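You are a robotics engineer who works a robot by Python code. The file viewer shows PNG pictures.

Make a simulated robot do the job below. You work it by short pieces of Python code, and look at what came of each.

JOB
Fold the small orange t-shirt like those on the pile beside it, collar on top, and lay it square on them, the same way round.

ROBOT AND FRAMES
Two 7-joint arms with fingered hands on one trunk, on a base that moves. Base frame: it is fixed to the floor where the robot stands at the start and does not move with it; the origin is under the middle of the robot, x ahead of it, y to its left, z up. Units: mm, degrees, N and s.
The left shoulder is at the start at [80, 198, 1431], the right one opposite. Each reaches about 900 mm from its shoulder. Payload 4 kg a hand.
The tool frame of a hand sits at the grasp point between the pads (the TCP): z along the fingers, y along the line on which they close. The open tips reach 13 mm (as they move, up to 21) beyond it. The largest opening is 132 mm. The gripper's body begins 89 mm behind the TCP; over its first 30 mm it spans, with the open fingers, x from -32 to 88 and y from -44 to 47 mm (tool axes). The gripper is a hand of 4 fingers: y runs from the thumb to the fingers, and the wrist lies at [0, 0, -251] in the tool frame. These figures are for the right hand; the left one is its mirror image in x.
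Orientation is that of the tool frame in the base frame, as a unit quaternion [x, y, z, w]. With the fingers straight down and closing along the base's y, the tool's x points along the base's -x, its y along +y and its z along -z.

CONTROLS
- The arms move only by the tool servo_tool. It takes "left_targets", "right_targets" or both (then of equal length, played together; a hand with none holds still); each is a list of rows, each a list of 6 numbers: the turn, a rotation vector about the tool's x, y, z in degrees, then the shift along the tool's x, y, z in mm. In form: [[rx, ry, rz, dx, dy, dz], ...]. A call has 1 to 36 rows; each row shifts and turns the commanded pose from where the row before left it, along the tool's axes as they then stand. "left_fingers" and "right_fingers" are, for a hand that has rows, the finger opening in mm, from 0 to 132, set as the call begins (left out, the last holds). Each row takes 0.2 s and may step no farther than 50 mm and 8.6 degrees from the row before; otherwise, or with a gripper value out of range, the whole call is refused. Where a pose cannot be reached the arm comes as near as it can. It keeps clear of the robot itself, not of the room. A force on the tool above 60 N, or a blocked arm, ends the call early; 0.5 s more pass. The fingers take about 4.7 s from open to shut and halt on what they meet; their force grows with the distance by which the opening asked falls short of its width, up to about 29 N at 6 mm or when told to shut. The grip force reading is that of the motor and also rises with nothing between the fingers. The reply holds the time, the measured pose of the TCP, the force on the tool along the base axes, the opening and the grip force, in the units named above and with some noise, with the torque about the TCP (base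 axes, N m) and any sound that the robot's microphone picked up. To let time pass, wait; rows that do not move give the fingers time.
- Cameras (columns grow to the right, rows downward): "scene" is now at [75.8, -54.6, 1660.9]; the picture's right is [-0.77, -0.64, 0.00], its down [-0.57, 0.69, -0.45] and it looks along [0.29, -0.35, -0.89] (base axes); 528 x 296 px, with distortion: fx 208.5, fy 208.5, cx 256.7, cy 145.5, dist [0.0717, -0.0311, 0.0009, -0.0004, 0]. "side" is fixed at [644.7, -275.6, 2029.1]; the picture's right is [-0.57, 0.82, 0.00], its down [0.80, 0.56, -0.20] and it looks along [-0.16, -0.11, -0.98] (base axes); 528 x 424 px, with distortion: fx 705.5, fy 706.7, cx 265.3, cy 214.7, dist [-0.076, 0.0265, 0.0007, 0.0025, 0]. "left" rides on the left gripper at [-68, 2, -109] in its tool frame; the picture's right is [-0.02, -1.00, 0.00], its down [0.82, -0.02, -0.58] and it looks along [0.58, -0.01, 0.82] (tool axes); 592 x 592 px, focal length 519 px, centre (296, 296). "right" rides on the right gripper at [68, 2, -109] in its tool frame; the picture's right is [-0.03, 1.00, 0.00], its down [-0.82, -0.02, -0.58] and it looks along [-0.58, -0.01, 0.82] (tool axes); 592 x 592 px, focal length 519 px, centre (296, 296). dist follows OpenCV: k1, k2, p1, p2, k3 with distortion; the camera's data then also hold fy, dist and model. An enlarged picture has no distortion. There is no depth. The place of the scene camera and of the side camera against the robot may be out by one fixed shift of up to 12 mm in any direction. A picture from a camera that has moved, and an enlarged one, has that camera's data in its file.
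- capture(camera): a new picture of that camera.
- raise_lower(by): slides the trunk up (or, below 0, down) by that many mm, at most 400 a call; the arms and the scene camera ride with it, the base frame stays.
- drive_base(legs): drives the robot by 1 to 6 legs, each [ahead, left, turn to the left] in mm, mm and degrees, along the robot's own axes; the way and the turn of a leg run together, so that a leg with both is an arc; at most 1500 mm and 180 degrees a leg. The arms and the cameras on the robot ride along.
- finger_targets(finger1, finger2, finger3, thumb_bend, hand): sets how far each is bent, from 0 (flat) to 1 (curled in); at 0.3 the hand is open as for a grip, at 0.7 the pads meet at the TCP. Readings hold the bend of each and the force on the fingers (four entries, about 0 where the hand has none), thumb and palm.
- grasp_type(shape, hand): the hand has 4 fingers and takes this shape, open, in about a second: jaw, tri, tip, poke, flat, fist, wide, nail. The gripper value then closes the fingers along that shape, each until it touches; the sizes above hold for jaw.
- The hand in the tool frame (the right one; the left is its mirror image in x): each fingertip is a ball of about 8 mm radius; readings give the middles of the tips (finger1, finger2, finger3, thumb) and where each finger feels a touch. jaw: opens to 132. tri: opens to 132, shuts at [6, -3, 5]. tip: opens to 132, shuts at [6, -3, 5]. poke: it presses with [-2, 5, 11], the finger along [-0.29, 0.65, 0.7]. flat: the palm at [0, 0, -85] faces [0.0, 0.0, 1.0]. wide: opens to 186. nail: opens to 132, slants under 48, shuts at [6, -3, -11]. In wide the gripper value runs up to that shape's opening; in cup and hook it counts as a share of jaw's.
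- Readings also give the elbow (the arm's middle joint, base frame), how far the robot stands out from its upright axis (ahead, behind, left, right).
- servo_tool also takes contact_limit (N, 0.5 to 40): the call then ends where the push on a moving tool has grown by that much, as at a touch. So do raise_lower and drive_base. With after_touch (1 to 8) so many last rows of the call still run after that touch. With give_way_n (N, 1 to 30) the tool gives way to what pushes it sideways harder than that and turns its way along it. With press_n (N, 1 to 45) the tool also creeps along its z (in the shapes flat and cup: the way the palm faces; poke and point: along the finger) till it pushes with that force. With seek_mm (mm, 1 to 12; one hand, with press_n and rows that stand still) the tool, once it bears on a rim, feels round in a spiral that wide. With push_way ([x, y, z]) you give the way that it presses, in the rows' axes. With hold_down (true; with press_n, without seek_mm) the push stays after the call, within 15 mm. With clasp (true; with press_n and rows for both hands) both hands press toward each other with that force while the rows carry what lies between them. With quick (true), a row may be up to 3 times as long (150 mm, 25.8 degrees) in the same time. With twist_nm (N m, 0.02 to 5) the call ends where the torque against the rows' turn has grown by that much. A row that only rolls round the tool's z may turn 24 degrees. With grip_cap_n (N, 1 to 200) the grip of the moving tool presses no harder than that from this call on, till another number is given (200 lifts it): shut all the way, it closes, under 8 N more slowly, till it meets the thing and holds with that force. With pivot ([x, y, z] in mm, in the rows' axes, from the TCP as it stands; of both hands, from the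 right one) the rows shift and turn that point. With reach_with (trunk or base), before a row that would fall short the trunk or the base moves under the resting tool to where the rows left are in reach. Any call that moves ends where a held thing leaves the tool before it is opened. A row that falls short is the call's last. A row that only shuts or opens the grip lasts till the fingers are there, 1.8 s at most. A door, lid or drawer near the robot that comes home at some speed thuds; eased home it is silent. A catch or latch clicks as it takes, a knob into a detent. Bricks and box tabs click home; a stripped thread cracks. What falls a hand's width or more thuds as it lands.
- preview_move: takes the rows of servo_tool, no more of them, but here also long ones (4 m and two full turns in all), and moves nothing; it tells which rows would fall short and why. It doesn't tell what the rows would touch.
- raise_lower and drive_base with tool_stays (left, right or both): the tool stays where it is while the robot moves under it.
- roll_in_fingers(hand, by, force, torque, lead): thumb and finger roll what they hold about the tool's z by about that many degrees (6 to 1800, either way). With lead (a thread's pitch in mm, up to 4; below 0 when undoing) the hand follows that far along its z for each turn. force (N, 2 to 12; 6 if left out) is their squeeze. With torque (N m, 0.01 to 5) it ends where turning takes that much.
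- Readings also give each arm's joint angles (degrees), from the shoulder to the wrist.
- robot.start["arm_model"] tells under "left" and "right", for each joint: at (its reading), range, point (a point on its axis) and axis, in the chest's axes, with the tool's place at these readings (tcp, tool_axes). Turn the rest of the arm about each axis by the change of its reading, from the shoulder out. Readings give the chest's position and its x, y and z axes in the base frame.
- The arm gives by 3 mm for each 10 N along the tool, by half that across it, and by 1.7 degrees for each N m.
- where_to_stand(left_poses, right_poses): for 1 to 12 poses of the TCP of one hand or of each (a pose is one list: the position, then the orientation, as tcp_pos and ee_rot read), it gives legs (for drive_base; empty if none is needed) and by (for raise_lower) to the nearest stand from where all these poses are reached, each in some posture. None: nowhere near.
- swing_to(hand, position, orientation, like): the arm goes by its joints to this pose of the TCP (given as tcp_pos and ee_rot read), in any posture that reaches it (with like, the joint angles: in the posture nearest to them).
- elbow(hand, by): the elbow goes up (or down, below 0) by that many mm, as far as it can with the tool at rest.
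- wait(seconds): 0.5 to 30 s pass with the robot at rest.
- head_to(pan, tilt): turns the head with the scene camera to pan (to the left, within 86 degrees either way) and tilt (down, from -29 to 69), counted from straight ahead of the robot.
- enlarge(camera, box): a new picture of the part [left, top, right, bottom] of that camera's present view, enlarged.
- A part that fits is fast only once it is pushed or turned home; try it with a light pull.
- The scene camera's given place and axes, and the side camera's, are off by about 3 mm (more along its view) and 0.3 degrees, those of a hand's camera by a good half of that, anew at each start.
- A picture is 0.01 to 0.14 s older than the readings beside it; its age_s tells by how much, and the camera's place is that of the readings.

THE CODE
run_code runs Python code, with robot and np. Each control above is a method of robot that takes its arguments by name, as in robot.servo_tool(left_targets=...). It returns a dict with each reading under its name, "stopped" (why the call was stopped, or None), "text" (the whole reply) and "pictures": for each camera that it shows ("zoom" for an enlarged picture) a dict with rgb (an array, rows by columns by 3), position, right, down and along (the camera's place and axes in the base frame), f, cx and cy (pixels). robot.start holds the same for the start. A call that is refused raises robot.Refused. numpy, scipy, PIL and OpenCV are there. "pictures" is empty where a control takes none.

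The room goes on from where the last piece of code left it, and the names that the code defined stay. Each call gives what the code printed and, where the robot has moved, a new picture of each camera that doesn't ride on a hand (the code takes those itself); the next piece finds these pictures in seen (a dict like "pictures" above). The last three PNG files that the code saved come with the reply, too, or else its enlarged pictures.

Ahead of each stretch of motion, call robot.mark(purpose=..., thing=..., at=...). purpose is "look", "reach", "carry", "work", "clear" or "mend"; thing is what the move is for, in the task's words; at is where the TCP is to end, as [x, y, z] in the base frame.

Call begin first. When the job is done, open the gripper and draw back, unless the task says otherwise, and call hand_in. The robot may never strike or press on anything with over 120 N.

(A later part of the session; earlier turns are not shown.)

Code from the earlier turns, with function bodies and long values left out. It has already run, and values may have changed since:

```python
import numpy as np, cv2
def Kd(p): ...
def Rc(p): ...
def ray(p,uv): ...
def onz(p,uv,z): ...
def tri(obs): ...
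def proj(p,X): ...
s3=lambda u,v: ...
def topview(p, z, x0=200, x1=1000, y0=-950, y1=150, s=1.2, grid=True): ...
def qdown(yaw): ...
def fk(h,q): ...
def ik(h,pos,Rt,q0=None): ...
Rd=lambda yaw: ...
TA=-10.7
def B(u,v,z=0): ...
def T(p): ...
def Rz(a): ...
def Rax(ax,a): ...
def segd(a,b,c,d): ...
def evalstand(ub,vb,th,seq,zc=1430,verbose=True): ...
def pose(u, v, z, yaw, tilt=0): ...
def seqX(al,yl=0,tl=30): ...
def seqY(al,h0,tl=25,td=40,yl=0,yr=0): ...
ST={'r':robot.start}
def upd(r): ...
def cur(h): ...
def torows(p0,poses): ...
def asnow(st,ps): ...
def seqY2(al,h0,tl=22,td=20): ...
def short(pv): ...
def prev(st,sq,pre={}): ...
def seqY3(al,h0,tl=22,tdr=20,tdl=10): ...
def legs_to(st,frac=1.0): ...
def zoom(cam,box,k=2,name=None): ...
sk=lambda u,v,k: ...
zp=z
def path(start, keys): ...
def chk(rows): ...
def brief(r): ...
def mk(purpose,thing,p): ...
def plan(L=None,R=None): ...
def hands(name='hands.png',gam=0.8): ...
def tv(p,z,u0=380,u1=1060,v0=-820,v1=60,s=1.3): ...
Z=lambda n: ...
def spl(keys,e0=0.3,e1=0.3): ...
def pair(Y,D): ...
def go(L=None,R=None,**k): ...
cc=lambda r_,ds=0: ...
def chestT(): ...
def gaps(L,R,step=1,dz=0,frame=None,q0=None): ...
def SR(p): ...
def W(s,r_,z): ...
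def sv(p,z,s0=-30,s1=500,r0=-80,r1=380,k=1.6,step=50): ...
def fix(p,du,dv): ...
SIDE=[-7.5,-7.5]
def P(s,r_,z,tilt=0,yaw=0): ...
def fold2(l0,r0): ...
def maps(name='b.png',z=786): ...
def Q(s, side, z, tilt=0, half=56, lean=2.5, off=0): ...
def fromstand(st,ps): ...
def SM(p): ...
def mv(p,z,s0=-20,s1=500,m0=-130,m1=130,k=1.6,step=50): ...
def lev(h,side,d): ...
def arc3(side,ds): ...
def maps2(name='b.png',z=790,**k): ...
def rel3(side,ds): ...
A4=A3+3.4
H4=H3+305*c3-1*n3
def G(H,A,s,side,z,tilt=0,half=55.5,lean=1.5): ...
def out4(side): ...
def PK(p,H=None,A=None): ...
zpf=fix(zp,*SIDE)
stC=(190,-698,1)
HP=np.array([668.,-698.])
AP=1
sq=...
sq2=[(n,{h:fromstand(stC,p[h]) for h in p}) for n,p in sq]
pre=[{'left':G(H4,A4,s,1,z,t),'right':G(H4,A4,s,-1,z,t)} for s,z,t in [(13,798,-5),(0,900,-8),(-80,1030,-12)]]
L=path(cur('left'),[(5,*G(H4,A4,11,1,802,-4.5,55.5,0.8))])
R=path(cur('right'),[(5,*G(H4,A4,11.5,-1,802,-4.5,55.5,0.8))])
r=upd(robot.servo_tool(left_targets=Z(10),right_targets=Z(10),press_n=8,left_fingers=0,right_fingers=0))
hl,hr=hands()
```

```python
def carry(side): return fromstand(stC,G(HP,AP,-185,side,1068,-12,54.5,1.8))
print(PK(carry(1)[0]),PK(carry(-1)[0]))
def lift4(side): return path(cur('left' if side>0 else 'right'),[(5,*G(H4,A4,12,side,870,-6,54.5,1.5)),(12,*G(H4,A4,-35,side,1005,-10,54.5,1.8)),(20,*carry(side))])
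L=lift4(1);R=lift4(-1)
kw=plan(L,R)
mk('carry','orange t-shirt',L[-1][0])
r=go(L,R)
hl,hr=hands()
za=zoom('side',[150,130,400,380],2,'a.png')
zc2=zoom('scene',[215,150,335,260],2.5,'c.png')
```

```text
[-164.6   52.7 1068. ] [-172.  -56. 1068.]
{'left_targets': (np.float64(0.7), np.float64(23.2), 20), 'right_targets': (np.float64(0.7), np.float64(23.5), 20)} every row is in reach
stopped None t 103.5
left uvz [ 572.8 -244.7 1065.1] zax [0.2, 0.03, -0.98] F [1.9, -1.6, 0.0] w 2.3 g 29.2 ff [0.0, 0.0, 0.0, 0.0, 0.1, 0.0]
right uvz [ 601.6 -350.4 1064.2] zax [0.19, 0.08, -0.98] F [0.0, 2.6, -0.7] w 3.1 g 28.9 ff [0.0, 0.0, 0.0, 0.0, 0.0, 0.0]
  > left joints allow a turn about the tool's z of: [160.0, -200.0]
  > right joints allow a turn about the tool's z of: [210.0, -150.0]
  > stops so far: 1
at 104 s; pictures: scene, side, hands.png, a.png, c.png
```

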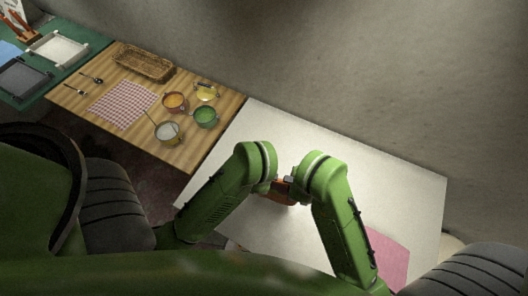

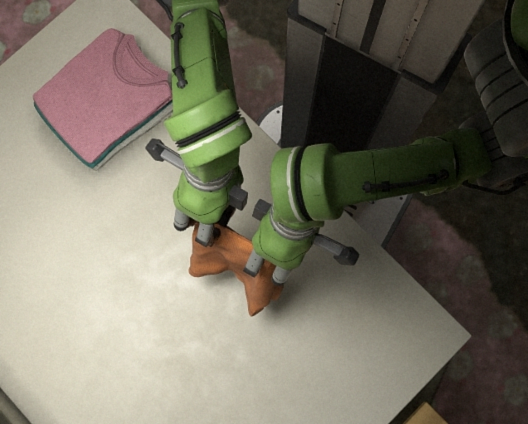

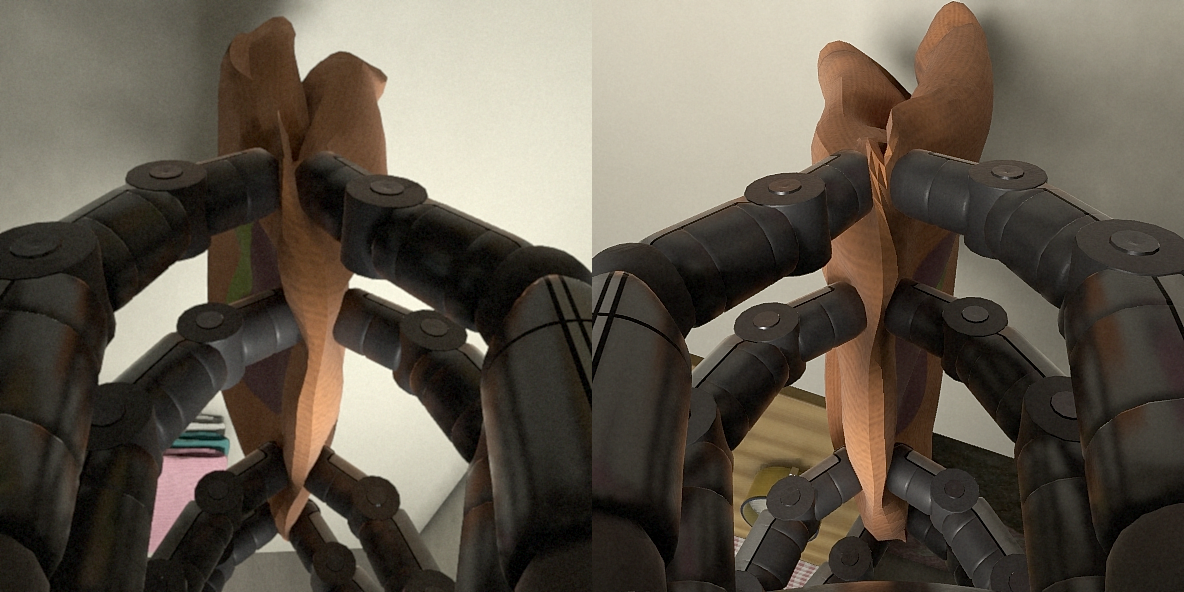

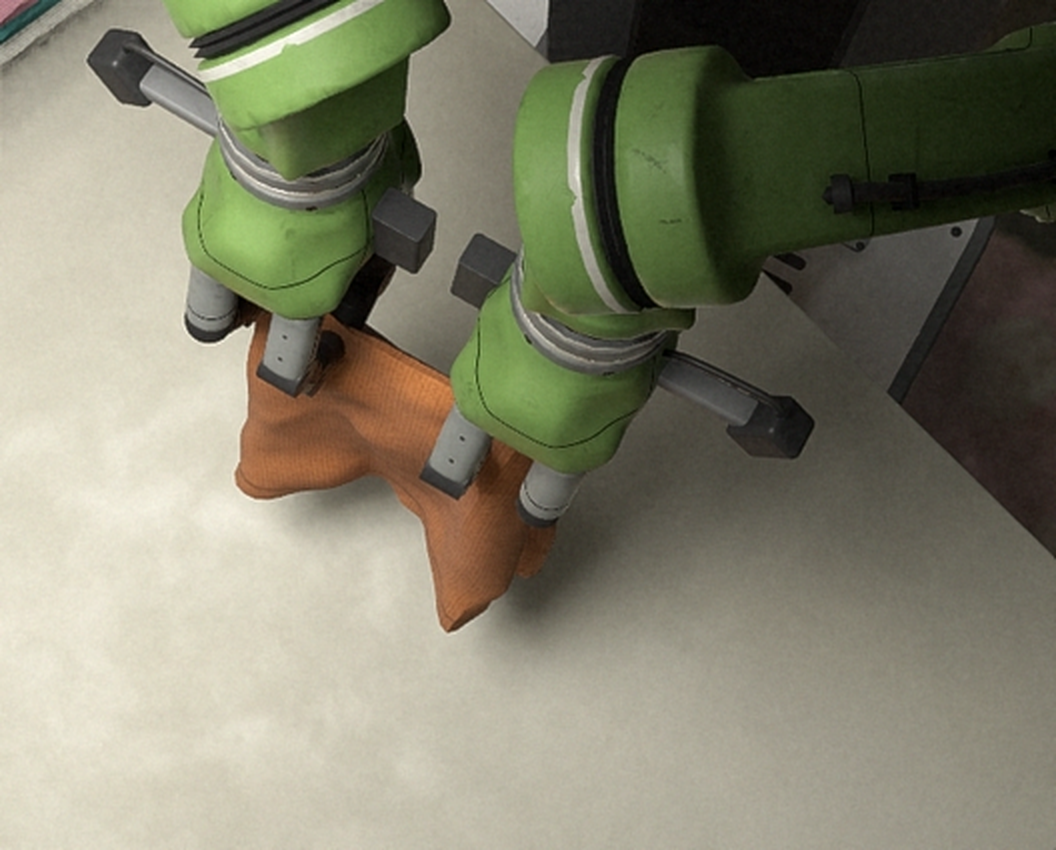

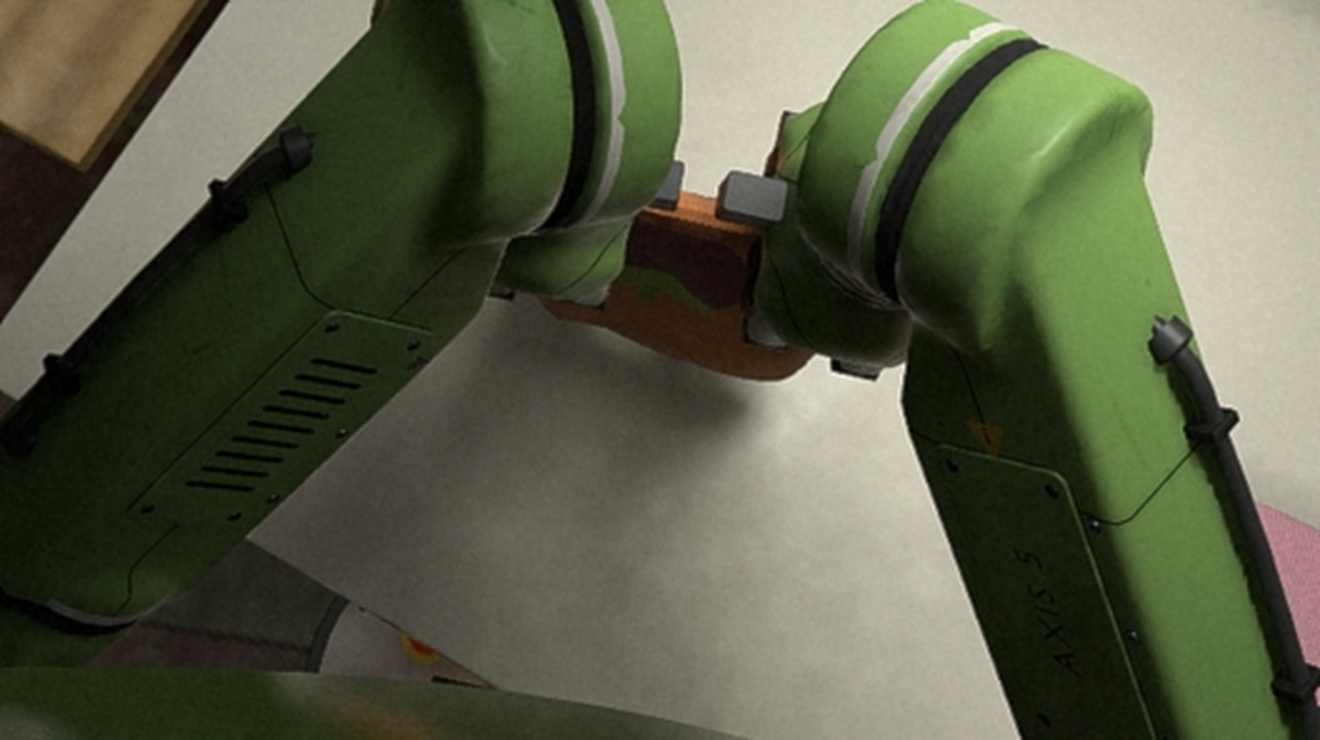

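```python
zaf=fix(za,*SIDE)
m=(cur('left')[0]+cur('right')[0])/2;Hm=T(m)[:2]
x,e=tri([(hl,(386,78)),(zaf,sk(450,630,2))]);print('hem corner L',PK(x,Hm,15.2),e)
x,e=tri([(hr,(821-592,52)),(zaf,sk(238,480,2))]);print('hem corner R',PK(x,Hm,15.2),e)
x,e=tri([(hl,(275,18)),(zaf,sk(530,575,2))]);print('shoulder L',PK(x,Hm,15.2),e)
for zz in [850,870,890]:
    print(zz,'Lcam',PK(onz(hl,(275,18),zz),Hm,15.2),PK(onz(hl,(386,78),zz),Hm,15.2),'Rcam',PK(onz(hr,(958-592,3),zz),Hm,15.2),PK(onz(hr,(830-592,42),zz),Hm,15.2),'side',PK(onz(zaf,sk(450,630,2),zz),Hm,15.2),PK(onz(zaf,sk(238,480,2),zz),Hm,15.2),PK(onz(zaf,sk(380,478,2),zz),Hm,15.2))
zb=zoom('left',[190,0,420,230],1.5,'a.png');zb=zoom('right',[190,0,420,230],1.5,'b.png')
```

```text
hem corner L [ 78.5  59.6 908.6] [0.2, 0.2]
hem corner R [ 68.8 -65.7 893.4] [1.3, 1.3]
shoulder L [ 32.6  76.8 843.8] [0.0, 0.0]
850 Lcam [ 31.5  77.8 850. ] [101.7  44.9 850. ] Rcam [  4.5 -82.  850. ] [ 78.4 -62.6 850. ] side [ 76.   56.7 850. ] [ 65.8 -71.4 850. ] [ 29.3 -11.3 850. ]
870 Lcam [ 28.   80.8 870. ] [ 93.8  50.  870. ] Rcam [  2.7 -84.8 870. ] [ 72.  -66.6 870. ] side [ 76.8  57.6 870. ] [ 66.8 -68.3 870. ] [ 30.9  -9.2 870. ]
890 Lcam [ 24.5  83.9 890. ] [ 85.9  55.1 890. ] Rcam [  0.9 -87.6 890. ] [ 65.6 -70.7 890. ] side [ 77.6  58.5 890. ] [ 67.7 -65.2 890. ] [ 32.5  -7.1 890. ]
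at 104 s; pictures: a.png, b.png
```

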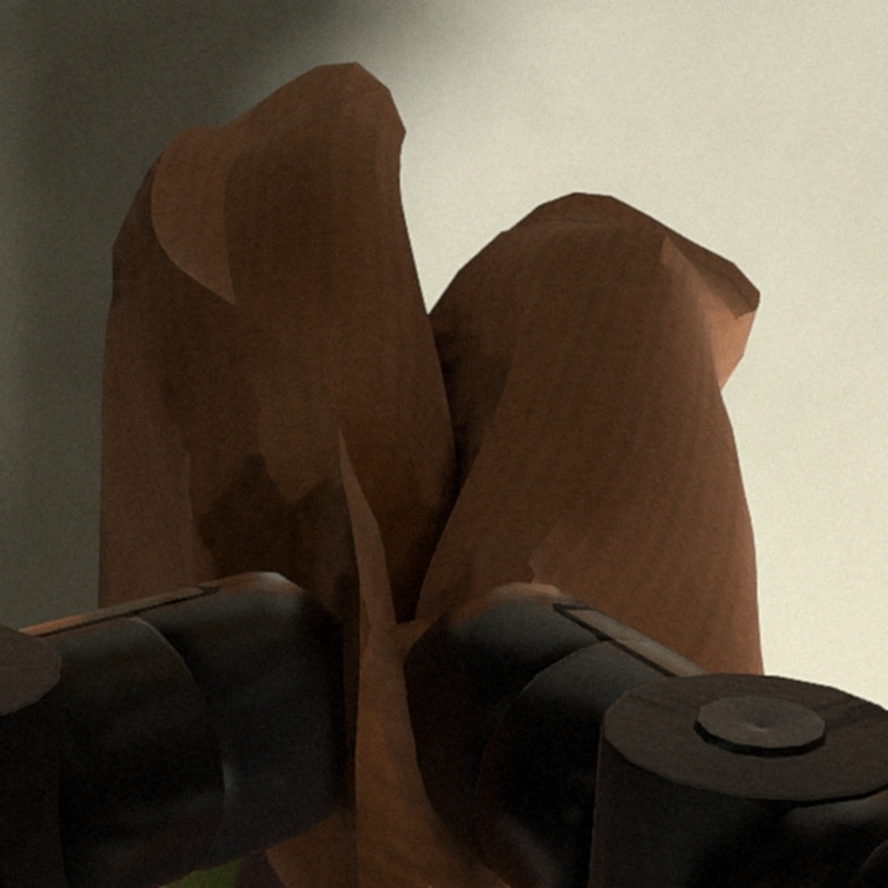

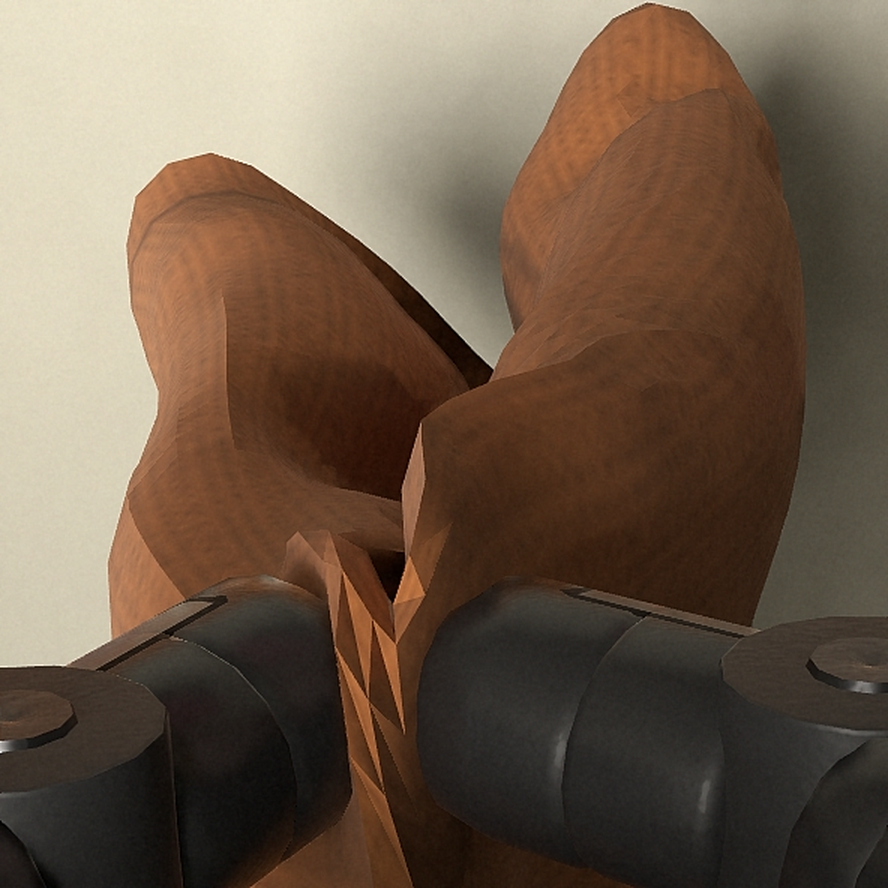

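```python
stC=(100,-698,1)
def legs_via(sts):
    x,y,hd=ST['r']['robot x, y, heading'];out=[]
    for st in sts:
        p=B(st[0],st[1]);d=(Rz(-hd)@(p-np.array([x,y,0])))[:2];ph=st[2]+TA-hd
        a=np.radians(ph);sc=np.sin(a/2)/(a/2) if abs(a)>1e-6 else 1
        d1=Rz(-ph/2)[:2,:2]@d/sc;out.append([float(d1[0]),float(d1[1]),float(ph)]);x,y,hd=p[0],p[1],st[2]+TA
    return out
lg=legs_via([(135,-520,6),stC]);print(lg)
mk('carry','orange t-shirt',B(393,-640,1065))
r=upd(robot.drive_base(legs=lg));brief(r);print(r['robot x, y, heading'],T(np.r_[r['robot x, y, heading'][:2],0]))
hl,hr=hands()
za=zoom('side',[10,0,250,190],2,'a.png')
zc2=zoom('scene',[215,140,335,260],2.5,'c.png')
```

```text
[[-192.77870836038866, -121.75615902087324, -9.1], [-45.81589443099474, -175.5870054116178, -5.0]]
stopped None t 107.8
left uvz [ 394.8 -652.5 1065.5] zax [0.2, -0.02, -0.98] F [0.0, 0.1, 0.2] w 2.2 g 29.8 ff [0.0, 0.0, 0.0, 0.0, 0.0, 0.0]
right uvz [ 397.  -762.3 1064.6] zax [0.2, 0.04, -0.98] F [1.4, 2.9, -1.9] w 3.1 g 28.7 ff [0.0, 0.0, 0.0, 0.1, 0.0, 0.0]
  > stops so far: 1
[-24.9, -709.1, -9.3] [ 107.2 -701.4    0. ]
at 110 s; pictures: scene, side, hands.png, a.png, c.png
```

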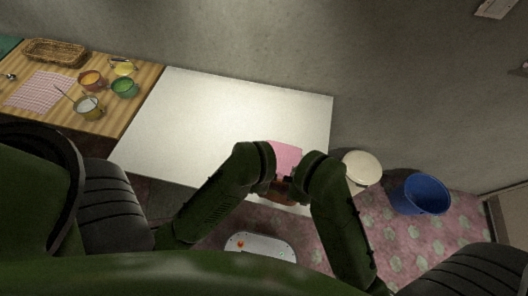

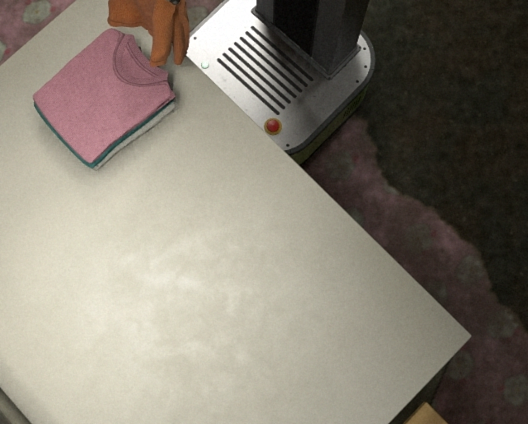

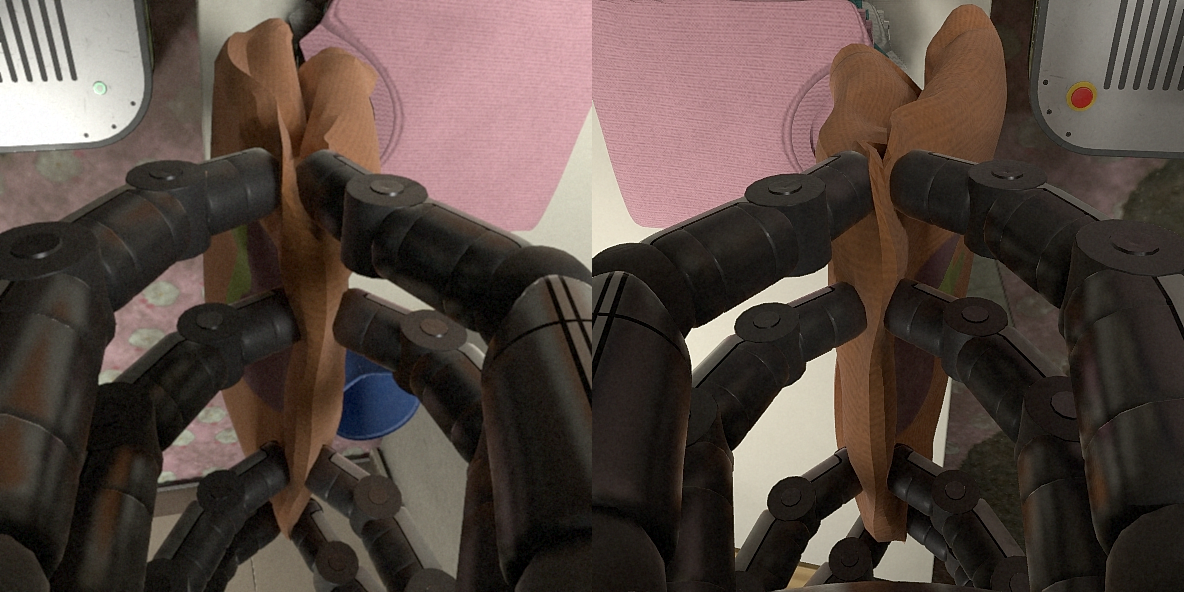

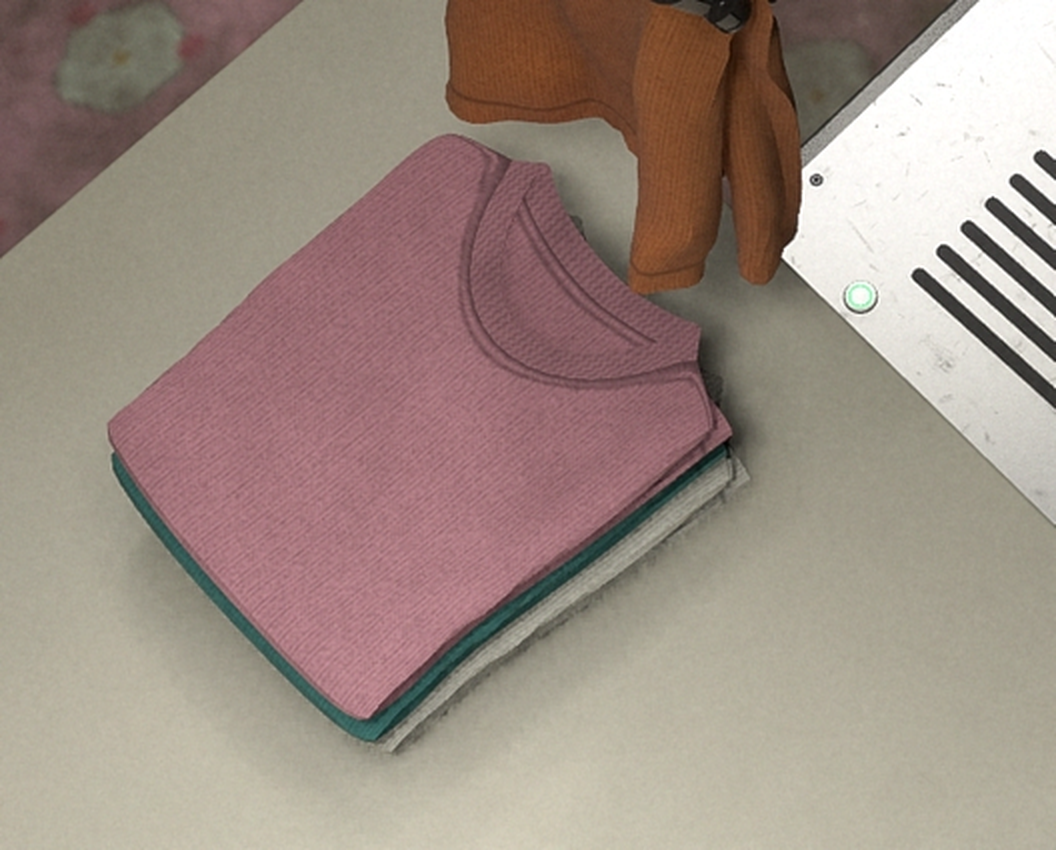

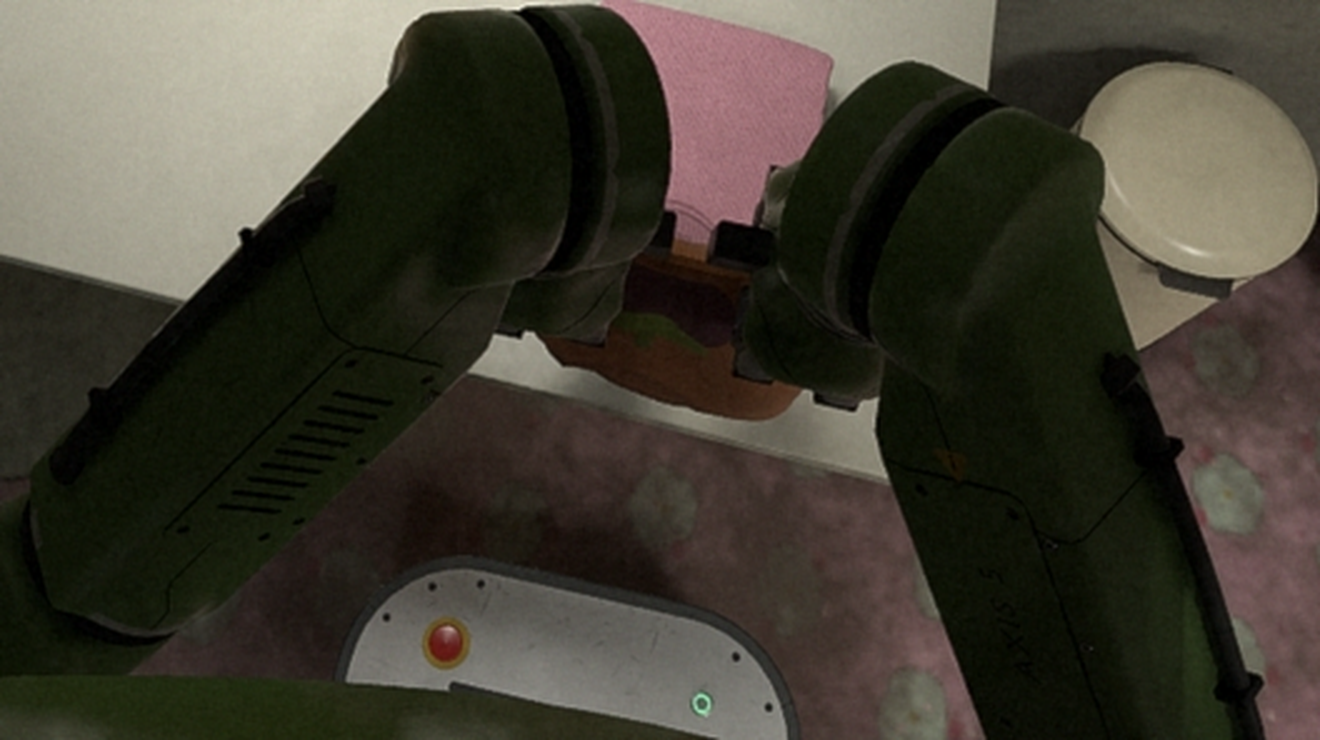

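```python
for zz in [826,830]:
    print(zz,'L cam farR',T(onz(hl,(537,229),zz)),'far edge',T(onz(hl,(591,103),zz)),'right edge',T(onz(hl,(440,225),zz)),'neck apex',T(onz(hl,(402,122),zz)))
    print(zz,'R cam farL',T(onz(hr,(45,224),zz)),'far edge',T(onz(hr,(1,100),zz)),'left edge',T(onz(hr,(140,223),zz)),'neck apex',T(onz(hr,(191,135),zz)))
    print(zz,'side farR',T(onz(za,sk(108,430,2),zz)),'farL',T(onz(za,sk(368,718,2),zz)),'far mid',T(onz(za,sk(215,592,2),zz)),'neck apex',T(onz(za,sk(490,352,2),zz)),'left',T(onz(za,sk(540,570,2),zz)),'right',T(onz(za,sk(280,268,2),zz)),'tips',T(onz(za,sk(548,163,2),zz-7)),T(onz(za,sk(699,323,2),zz-7)))
```

```text
826 L cam farR [ 664.3 -792.6  826. ] far edge [ 671.  -685.7  826. ] right edge [ 571.  -782.4  826. ] neck apex [ 522.5 -696.7  826. ]
826 R cam farL [ 670.8 -614.3  826. ] far edge [ 671. -719.  826.] left edge [ 580.3 -623.7  826. ] neck apex [ 524.3 -700.4  826. ]
826 side farR [ 664.  -779.2  826. ] farL [ 669.2 -609.5  826. ] far mid [ 678.5 -694.3  826. ] neck apex [ 526.5 -693.1  826. ] left [ 576.  -607.3  826. ] right [ 564.7 -783.4  826. ] tips [ 450.1 -742.9  819. ] [ 453.5 -644.   819. ]
830 L cam farR [ 660.9 -790.1  830. ] far edge [ 667.5 -684.4  830. ] right edge [ 568.7 -780.1  830. ] neck apex [ 520.7 -695.4  830. ]
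830 R cam farL [ 667.4 -616.9  830. ] far edge [ 667.6 -720.3  830. ] left edge [ 577.9 -626.2  830. ] neck apex [ 522.6 -702.   830. ]
830 side farR [ 664.1 -777.1  830. ] farL [ 669.2 -608.   830. ] far mid [ 678.5 -692.5  830. ] neck apex [ 527.  -691.3  830. ] left [ 576.3 -605.8  830. ] right [ 565.1 -781.3  830. ] tips [ 450.9 -741.   823. ] [ 454.2 -642.4  823. ]
at 110 s; pictures: none, as the robot has not moved
```

```python
SIDE=[-4,-8]
zaf=fix(za,*SIDE)
for n,o in [('hem L',[(hl,(378,72)),(zaf,sk(634,288,2))]),('shoulder L',[(hl,(275,18)),(zaf,sk(760,283,2))]),('hem R',[(hr,(838-592,48)),(zaf,sk(450,108,2))])]:
    x,e=tri(o);print(n,T(x),e)
HP=np.array([672.,-701.]);AP=-1.2
keys=[(4,-272,1020,-12),(7,-262,992,-10),(12,-190,975,-4),(18,-105,922,6),(24,-40,868,14)]
def lay(side,keys): return path(cur('left' if side>0 else 'right'),[(i,*G(HP,AP,s,side,z,t,56,1.8)) for i,s,z,t in keys])
full=keys+[(27,-15,852,17),(32,25,900,12)]
L=lay(1,full);R=lay(-1,full)
kw=plan(L,R)
print(gaps(L,R,4))
```

```text
hem L [ 472.7 -647.   898.7] [1.4, 1.4]
shoulder L [ 425.8 -629.7  857.2] [2.3, 2.3]
hem R [ 466.9 -769.9  871.9] [2.4, 2.4]
{'left_targets': (np.float64(1.8), np.float64(17.6), 32), 'right_targets': (np.float64(1.8), np.float64(17.6), 32)} left hand would fall short: row 27, 28 (row 27: the arm is stretched; short by 8.0 mm and 1.0 degrees; the last pose is in reach with the trunk moved by -50.0 mm; with reach_with the robot looks for a place from which the rows are in reach)
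right hand would fall short: row 27 (row 27: the arm is stretched; short by 4.0 mm and 0.0 degrees; another posture of the arm reaches the last pose; with reach_with the robot looks for a place from which the rows are in reach)
[(112, 3, 3, 0, 0), (112, 3, 3, 0, 0), (112, 3, 3, 0, 0), (112, 3, 3, 0, 0), (112, 3, 3, 0, 0), (112, 3, 3, 0, 0), (116, 3, 3, 17, 9), (113, 3, 3, 6, 0)]
at 110 s; pictures: scene, side
```

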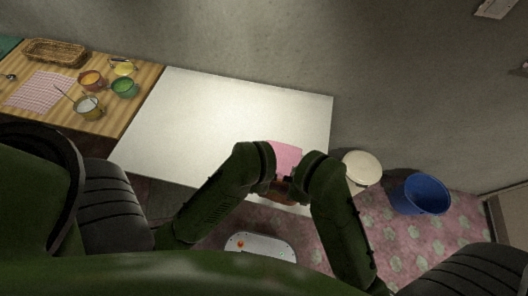

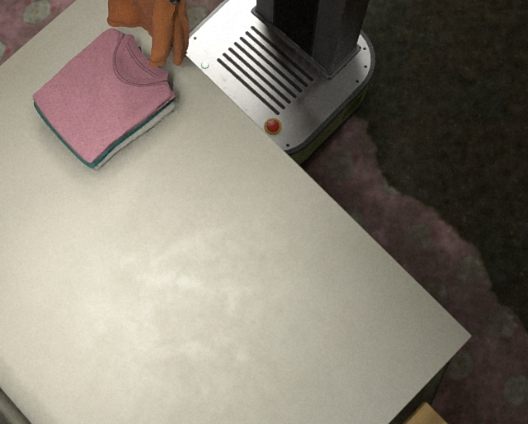

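```python
full=[(5,-299,1025,-12),(8,-298,990,-12),(16,-215,984,-6),(23,-120,942,2),(29,-52,882,7),(33,-18,854,9)]
L=lay(1,full);R=lay(-1,full)
kw=plan(L,R)
mk('carry','orange t-shirt',L[-1][0])
r=go(L[:23],R[:23])
hl,hr=hands()
za=zoom('side',[10,0,250,190],2,'a.png')
zc2=zoom('scene',[240,120,340,220],2.5,'c.png')
```

```text
{'left_targets': (np.float64(1.2), np.float64(16.0), 33), 'right_targets': (np.float64(1.2), np.float64(16.0), 33)} every row is in reach
stopped None t 115.4
left uvz [ 555.  -642.   942.6] zax [-0.04, -0.04, -1.0] F [0.1, 0.6, 0.4] w 2.3 g 29.0 ff [0.1, 0.0, 0.0, 0.0, 0.0, 0.1]
right uvz [ 551.5 -752.4  943. ] zax [-0.03, 0.03, -1.0] F [-0.2, 2.4, -1.3] w 3.2 g 28.7 ff [0.0, 0.0, 0.0, 0.0, 0.0, 0.2]
  > left joints allow a turn about the tool's z of: [150.0, -210.0]
  > right joints allow a turn about the tool's z of: [210.0, -150.0]
  > stops so far: 1
at 116 s; pictures: scene, side, hands.png, a.png, c.png
```

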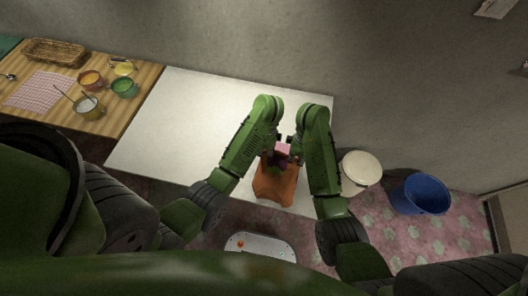

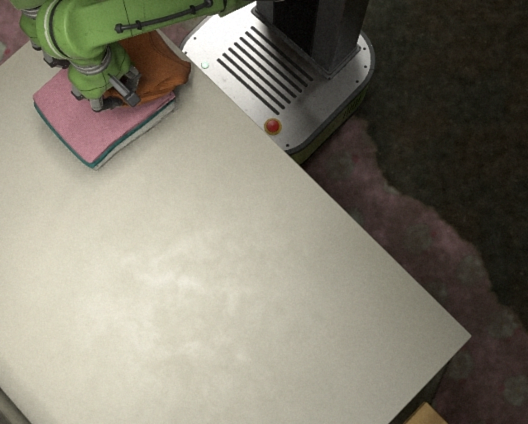

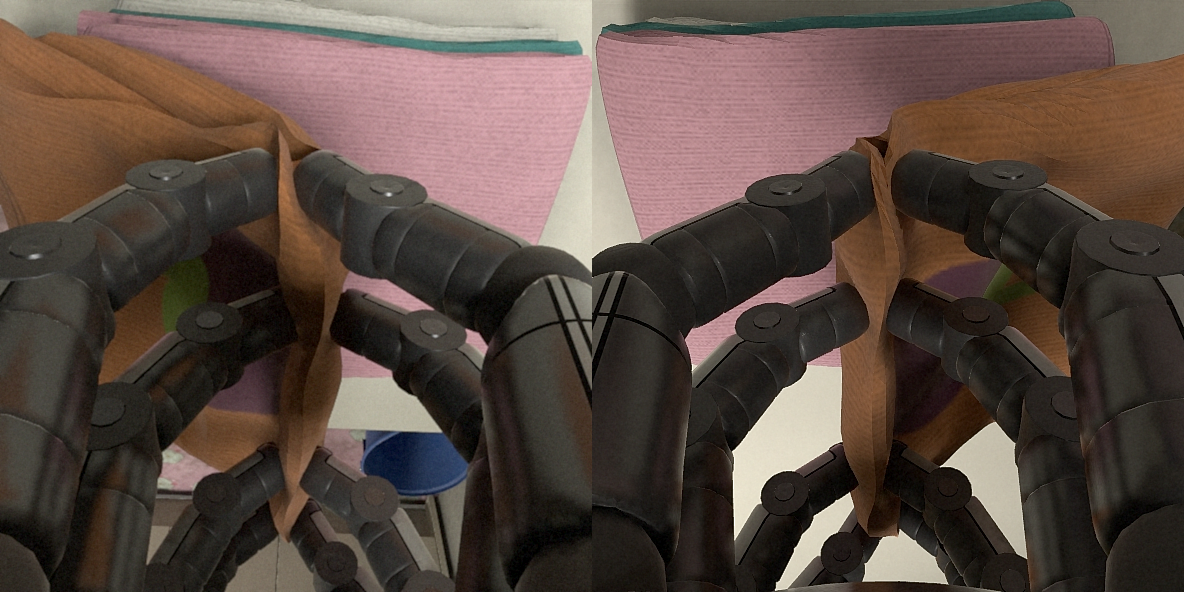

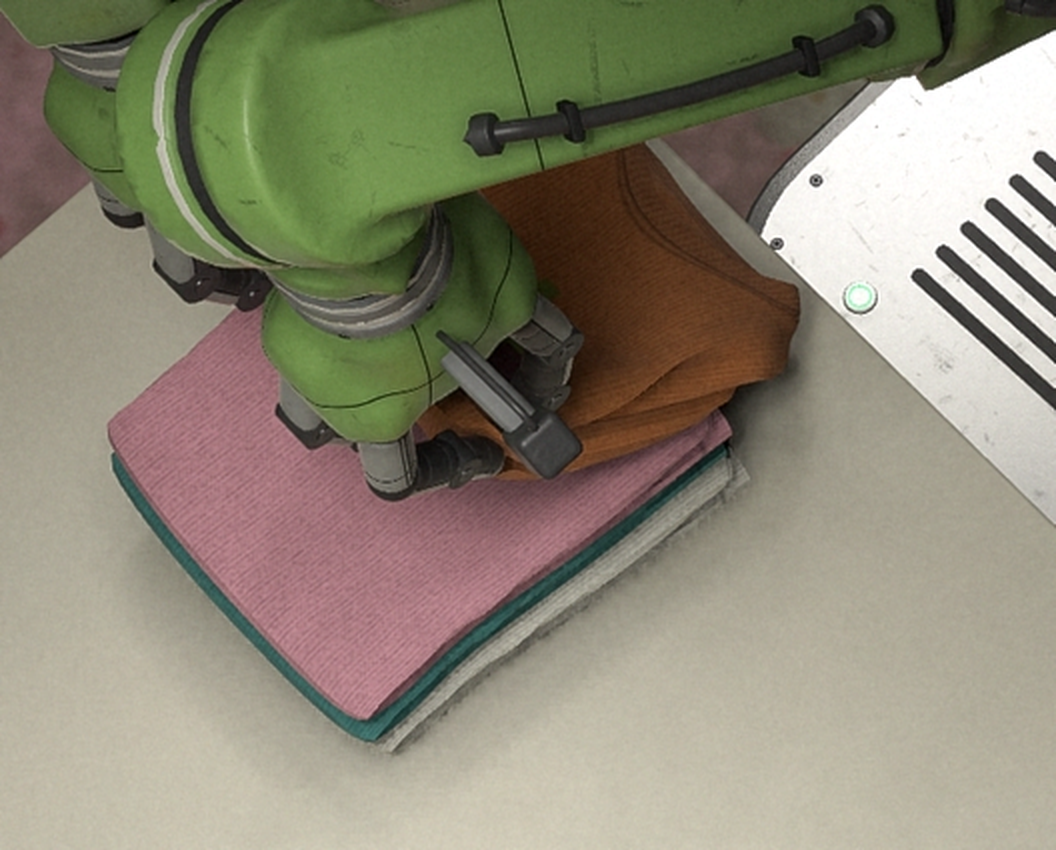

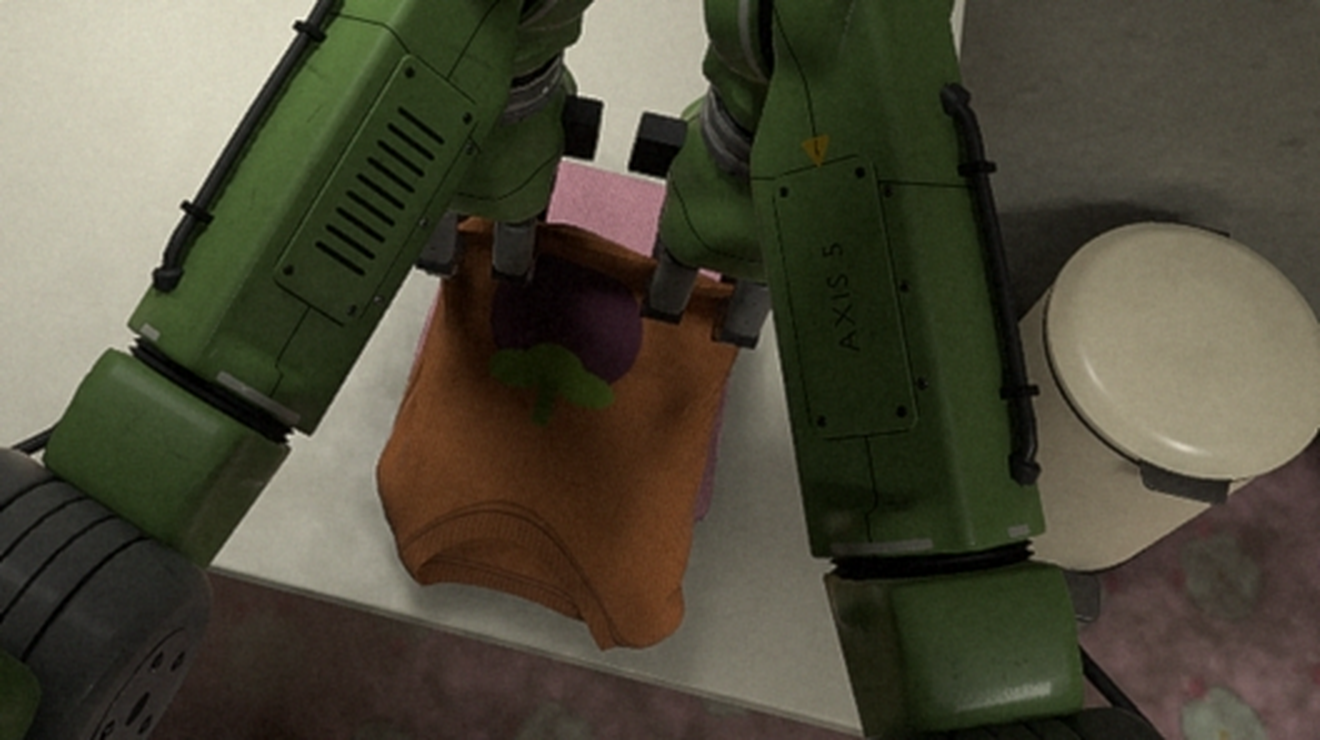

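```python
def lay2(side,keys): return path(cur('left' if side>0 else 'right'),[(i,*G(HP+np.array([0,dv]),AP,s,side,z,t,55.5,1.8)) for i,s,z,t,dv in keys])
ks=[(5,-62,898,7,-7),(10,-24,858,9,-3)]
L=lay2(1,ks);R=lay2(-1,ks)
r=go(L,R)
hl,hr=hands()
za=zoom('side',[10,0,250,190],2,'a.png')
zc2=zoom('scene',[240,120,340,220],2.5,'c.png')
```

```text
stopped None t 118.6
left uvz [ 647.1 -649.   862.9] zax [-0.15, -0.03, -0.99] F [-3.9, -0.1, 12.2] w 2.4 g 29.0 ff [0.0, 0.1, 0.0, 0.0, 0.1, 0.0]
right uvz [ 645.  -759.5  864.3] zax [-0.15, 0.04, -0.99] F [-5.8, 1.0, 12.7] w 3.3 g 29.4 ff [0.1, 0.0, 0.0, 0.0, 0.0, 0.1]
  > left joints allow a turn about the tool's z of: [150.0, -190.0]
  > right joints allow a turn about the tool's z of: [190.0, -150.0]
  > stops so far: 1
at 119 s; pictures: scene, side, hands.png, a.png, c.png
```

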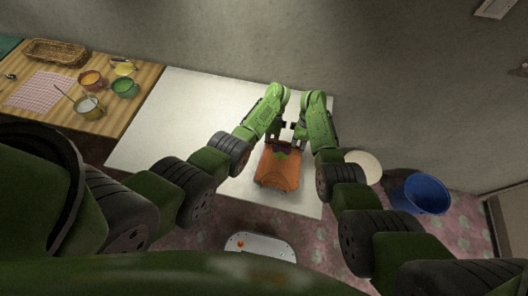

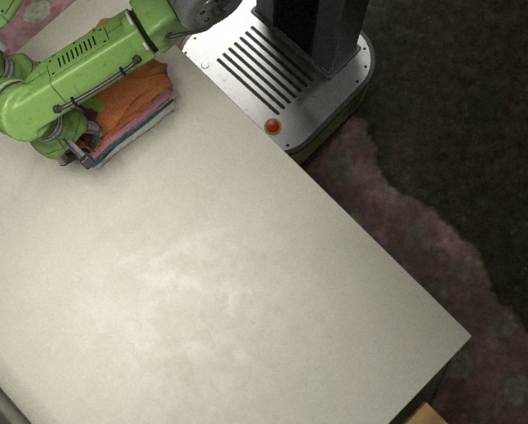

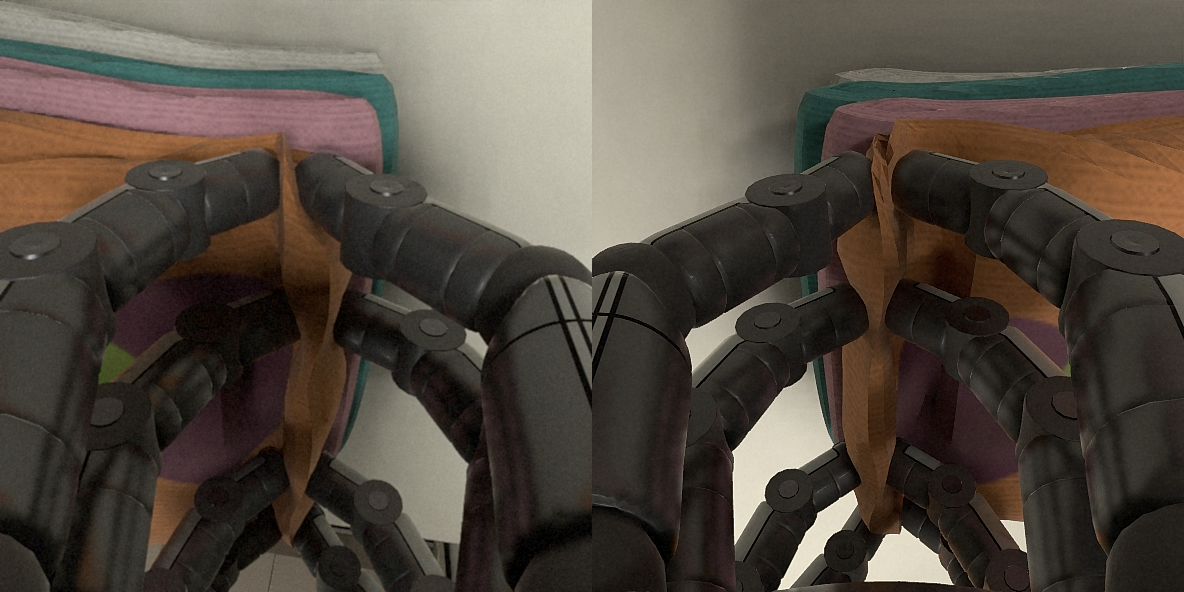

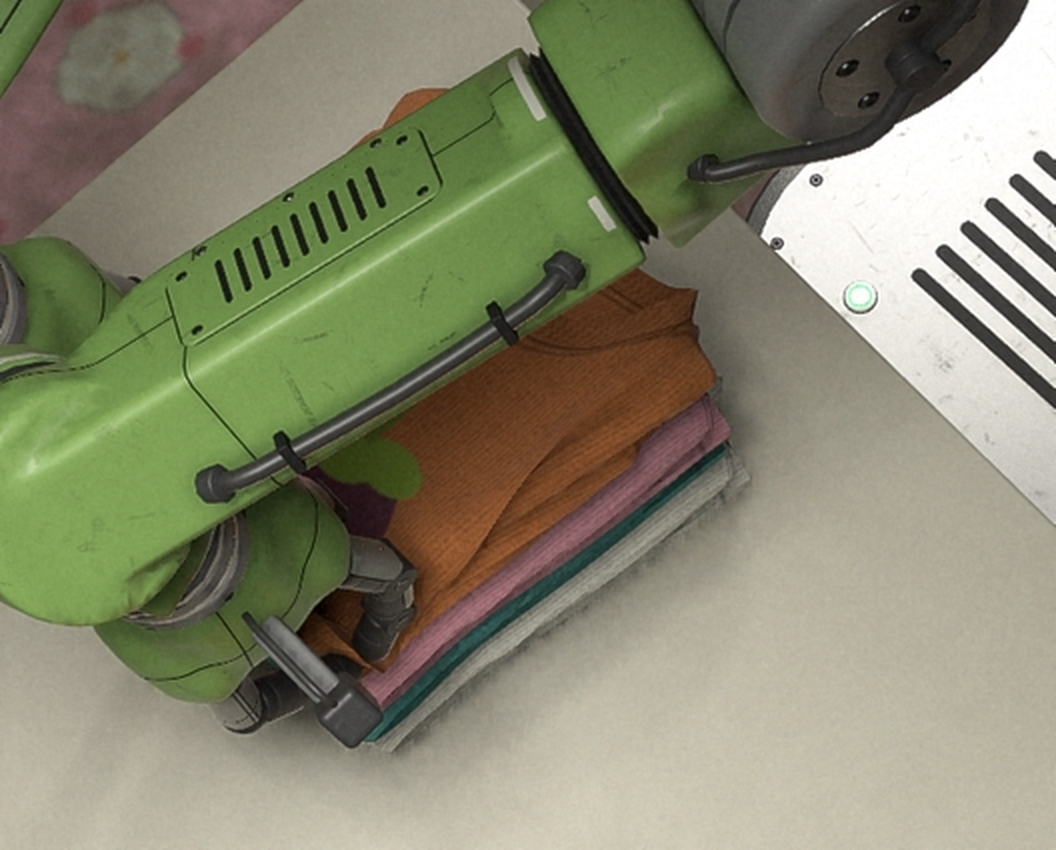

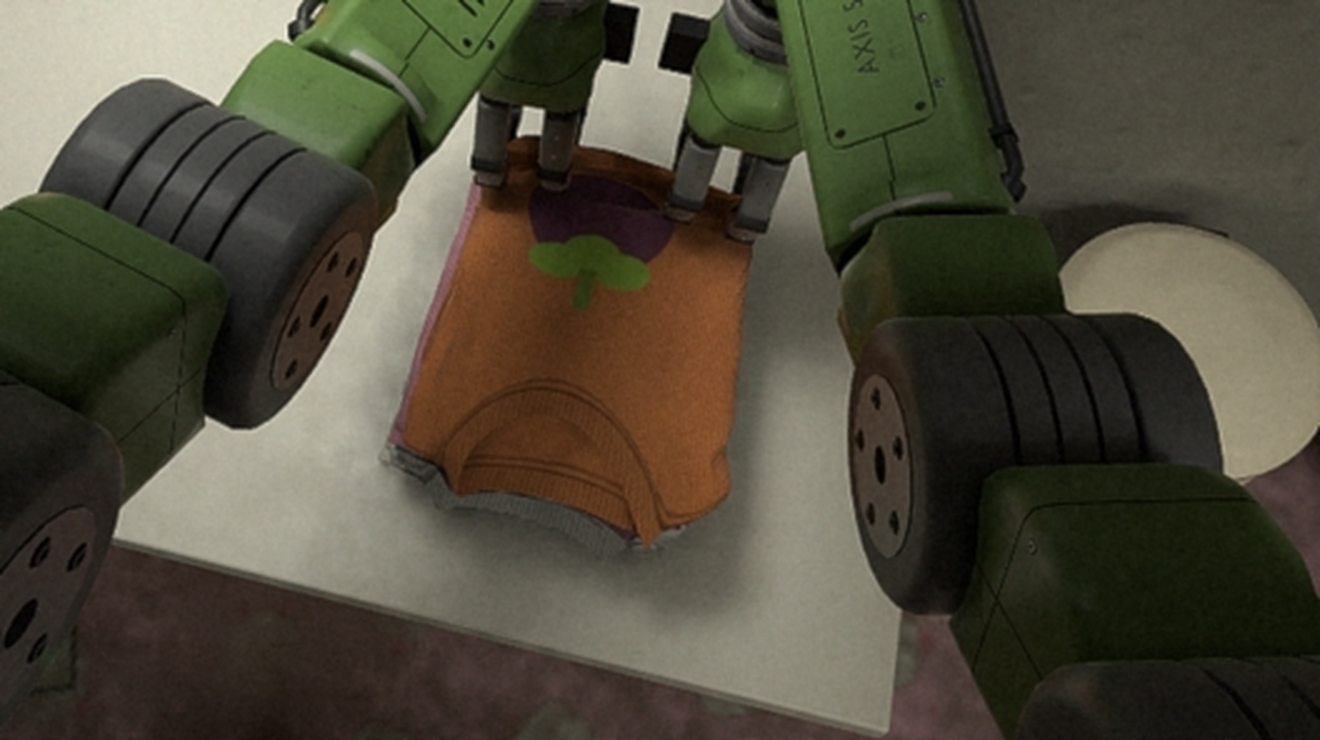

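```python
zaf=fix(za,*SIDE)
x,e=tri([(hl,(279,133)),(zaf,sk(386,672,2))]);print('orange nose corner L',T(x),e)
for zz in [830,838,845]:
    print(zz,'pink L edge',T(onz(hl,(279,100),zz)),'far L',T(onz(hl,(381,140),zz)),'R edge',T(onz(hr,(900-592,98),zz)),'far R',T(onz(hr,(822-592,135),zz)),'teal far',T(onz(hl,(397,130),zz-15)),T(onz(hr,(797-592,130),zz-15)))
for zz in [848,856]:
    print(zz,'orange L',T(onz(hl,(279,133),zz)),T(onz(hl,(100,120),zz)),'R',T(onz(hr,(897-592,120),zz)),T(onz(hr,(1150-592,120),zz)))
sc=fix(zc2,0,0)
print('scene/side tip L',T(tri([(sc,sk(455,492,2.5)),(zaf,sk(697,290,2))])[0]))
for zz in [840,848]:
    print(zz,'side tip L',T(onz(zaf,sk(697,290,2),zz)),'shoulder L',T(onz(zaf,sk(714,385,2),zz)),'shoulder R',T(onz(zaf,sk(410,92,2),zz)))
    print(zz,'scene tips',T(onz(sc,sk(455,492,2.5),zz)),T(onz(sc,sk(648,548,2.5),zz)),'shoulders',T(onz(sc,sk(402,440,2.5),zz)),T(onz(sc,sk(728,500,2.5),zz)),'pink shoulder L',T(onz(sc,sk(388,438,2.5),zz-18)))
print('pink tips',T(onz(zaf,sk(699,323,2),825)),T(onz(zaf,sk(548,163,2),825)),'pink hem corner',T(onz(zaf,sk(729,435,2),825)))
```

```text
orange nose corner L [ 648.2 -606.8  882. ] [1.4, 1.4]
830 pink L edge [ 638.1 -618.1  830. ] far L [ 665.9 -627.4  830. ] R edge [ 637.  -789.6  830. ] far R [ 658.8 -781.8  830. ] teal far [ 670.4 -629.6  815. ] [ 665.8 -778.6  815. ]
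838 pink L edge [ 639.6 -615.7  838. ] far L [ 665.8 -624.4  838. ] R edge [ 638.4 -792.   838. ] far R [ 658.9 -784.6  838. ] teal far [ 670.1 -626.8  823. ] [ 665.5 -781.4  823. ]
845 pink L edge [ 641.  -613.7  845. ] far L [ 665.7 -621.9  845. ] R edge [ 639.6 -794.2  845. ] far R [ 659.  -787.1  845. ] teal far [ 669.8 -624.4  830. ] [ 665.3 -783.8  830. ]
848 orange L [ 641.4 -620.5  848. ] [ 595.9 -619.7  848. ] R [ 640.9 -790.   848. ] [ 574.8 -783.7  848. ]
856 orange L [ 642.9 -617.6  856. ] [ 600.4 -616.9  856. ] R [ 642.2 -792.8  856. ] [ 580.4 -786.8  856. ]
scene/side tip L [ 448.  -648.8  856.4]
840 side tip L [ 444.1 -654.8  840. ] shoulder L [ 467.6 -619.   840. ] shoulder R [ 470.2 -805.5  840. ]
840 scene tips [ 453.7 -648.7  840. ] [ 447.2 -756.   840. ] shoulders [ 475.9 -613.7  840. ] [ 483.2 -794.1  840. ] pink shoulder L [ 481.2 -604.1  822. ]
848 side tip L [ 445.7 -651.5  848. ] shoulder L [ 469.1 -615.9  848. ] shoulder R [ 471.6 -801.2  848. ]
848 scene tips [ 451.2 -649.1  848. ] [ 444.8 -755.3  848. ] shoulders [ 473.2 -614.4  848. ] [ 480.4 -793.1  848. ] pink shoulder L [ 478.5 -604.9  830. ]
pink tips [ 450.6 -649.6  825. ] [ 447.3 -748.   825. ] pink hem corner [ 475.6 -604.1  825. ]
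at 119 s; pictures: none, as the robot has not moved
```

```python
ks=[(2,-24,870,9,-3),(5,-23,872,9,-3),(13,-6,873,6,-3)]
L=lay2(1,ks);R=lay2(-1,ks)
mk('clear','orange t-shirt',L[-1][0])
r=go(L,R,left_fingers=42,right_fingers=42)
hl,hr=hands()
za=zoom('side',[10,0,250,190],2,'a.png')
zc2=zoom('scene',[240,120,340,220],2.5,'c.png')
```

```text
stopped None t 122.7
left uvz [ 667.9 -646.9  868.4] zax [-0.11, -0.02, -0.99] F [-0.8, 0.8, -1.2] w 43.7 g 0.1 ff [0.0, 0.1, 0.1, 0.1, 0.0, 0.0]
right uvz [ 665.9 -759.2  867.2] zax [-0.11, 0.03, -0.99] F [0.0, 1.6, 0.2] w 43.4 g 0.1 ff [0.0, 0.1, 0.1, 0.1, 0.0, 0.0]
  > left joints allow a turn about the tool's z of: [150.0, -190.0]
  > right joints allow a turn about the tool's z of: [190.0, -150.0]
  > stops so far: 1
at 123 s; pictures: scene, side, hands.png, a.png, c.png
```

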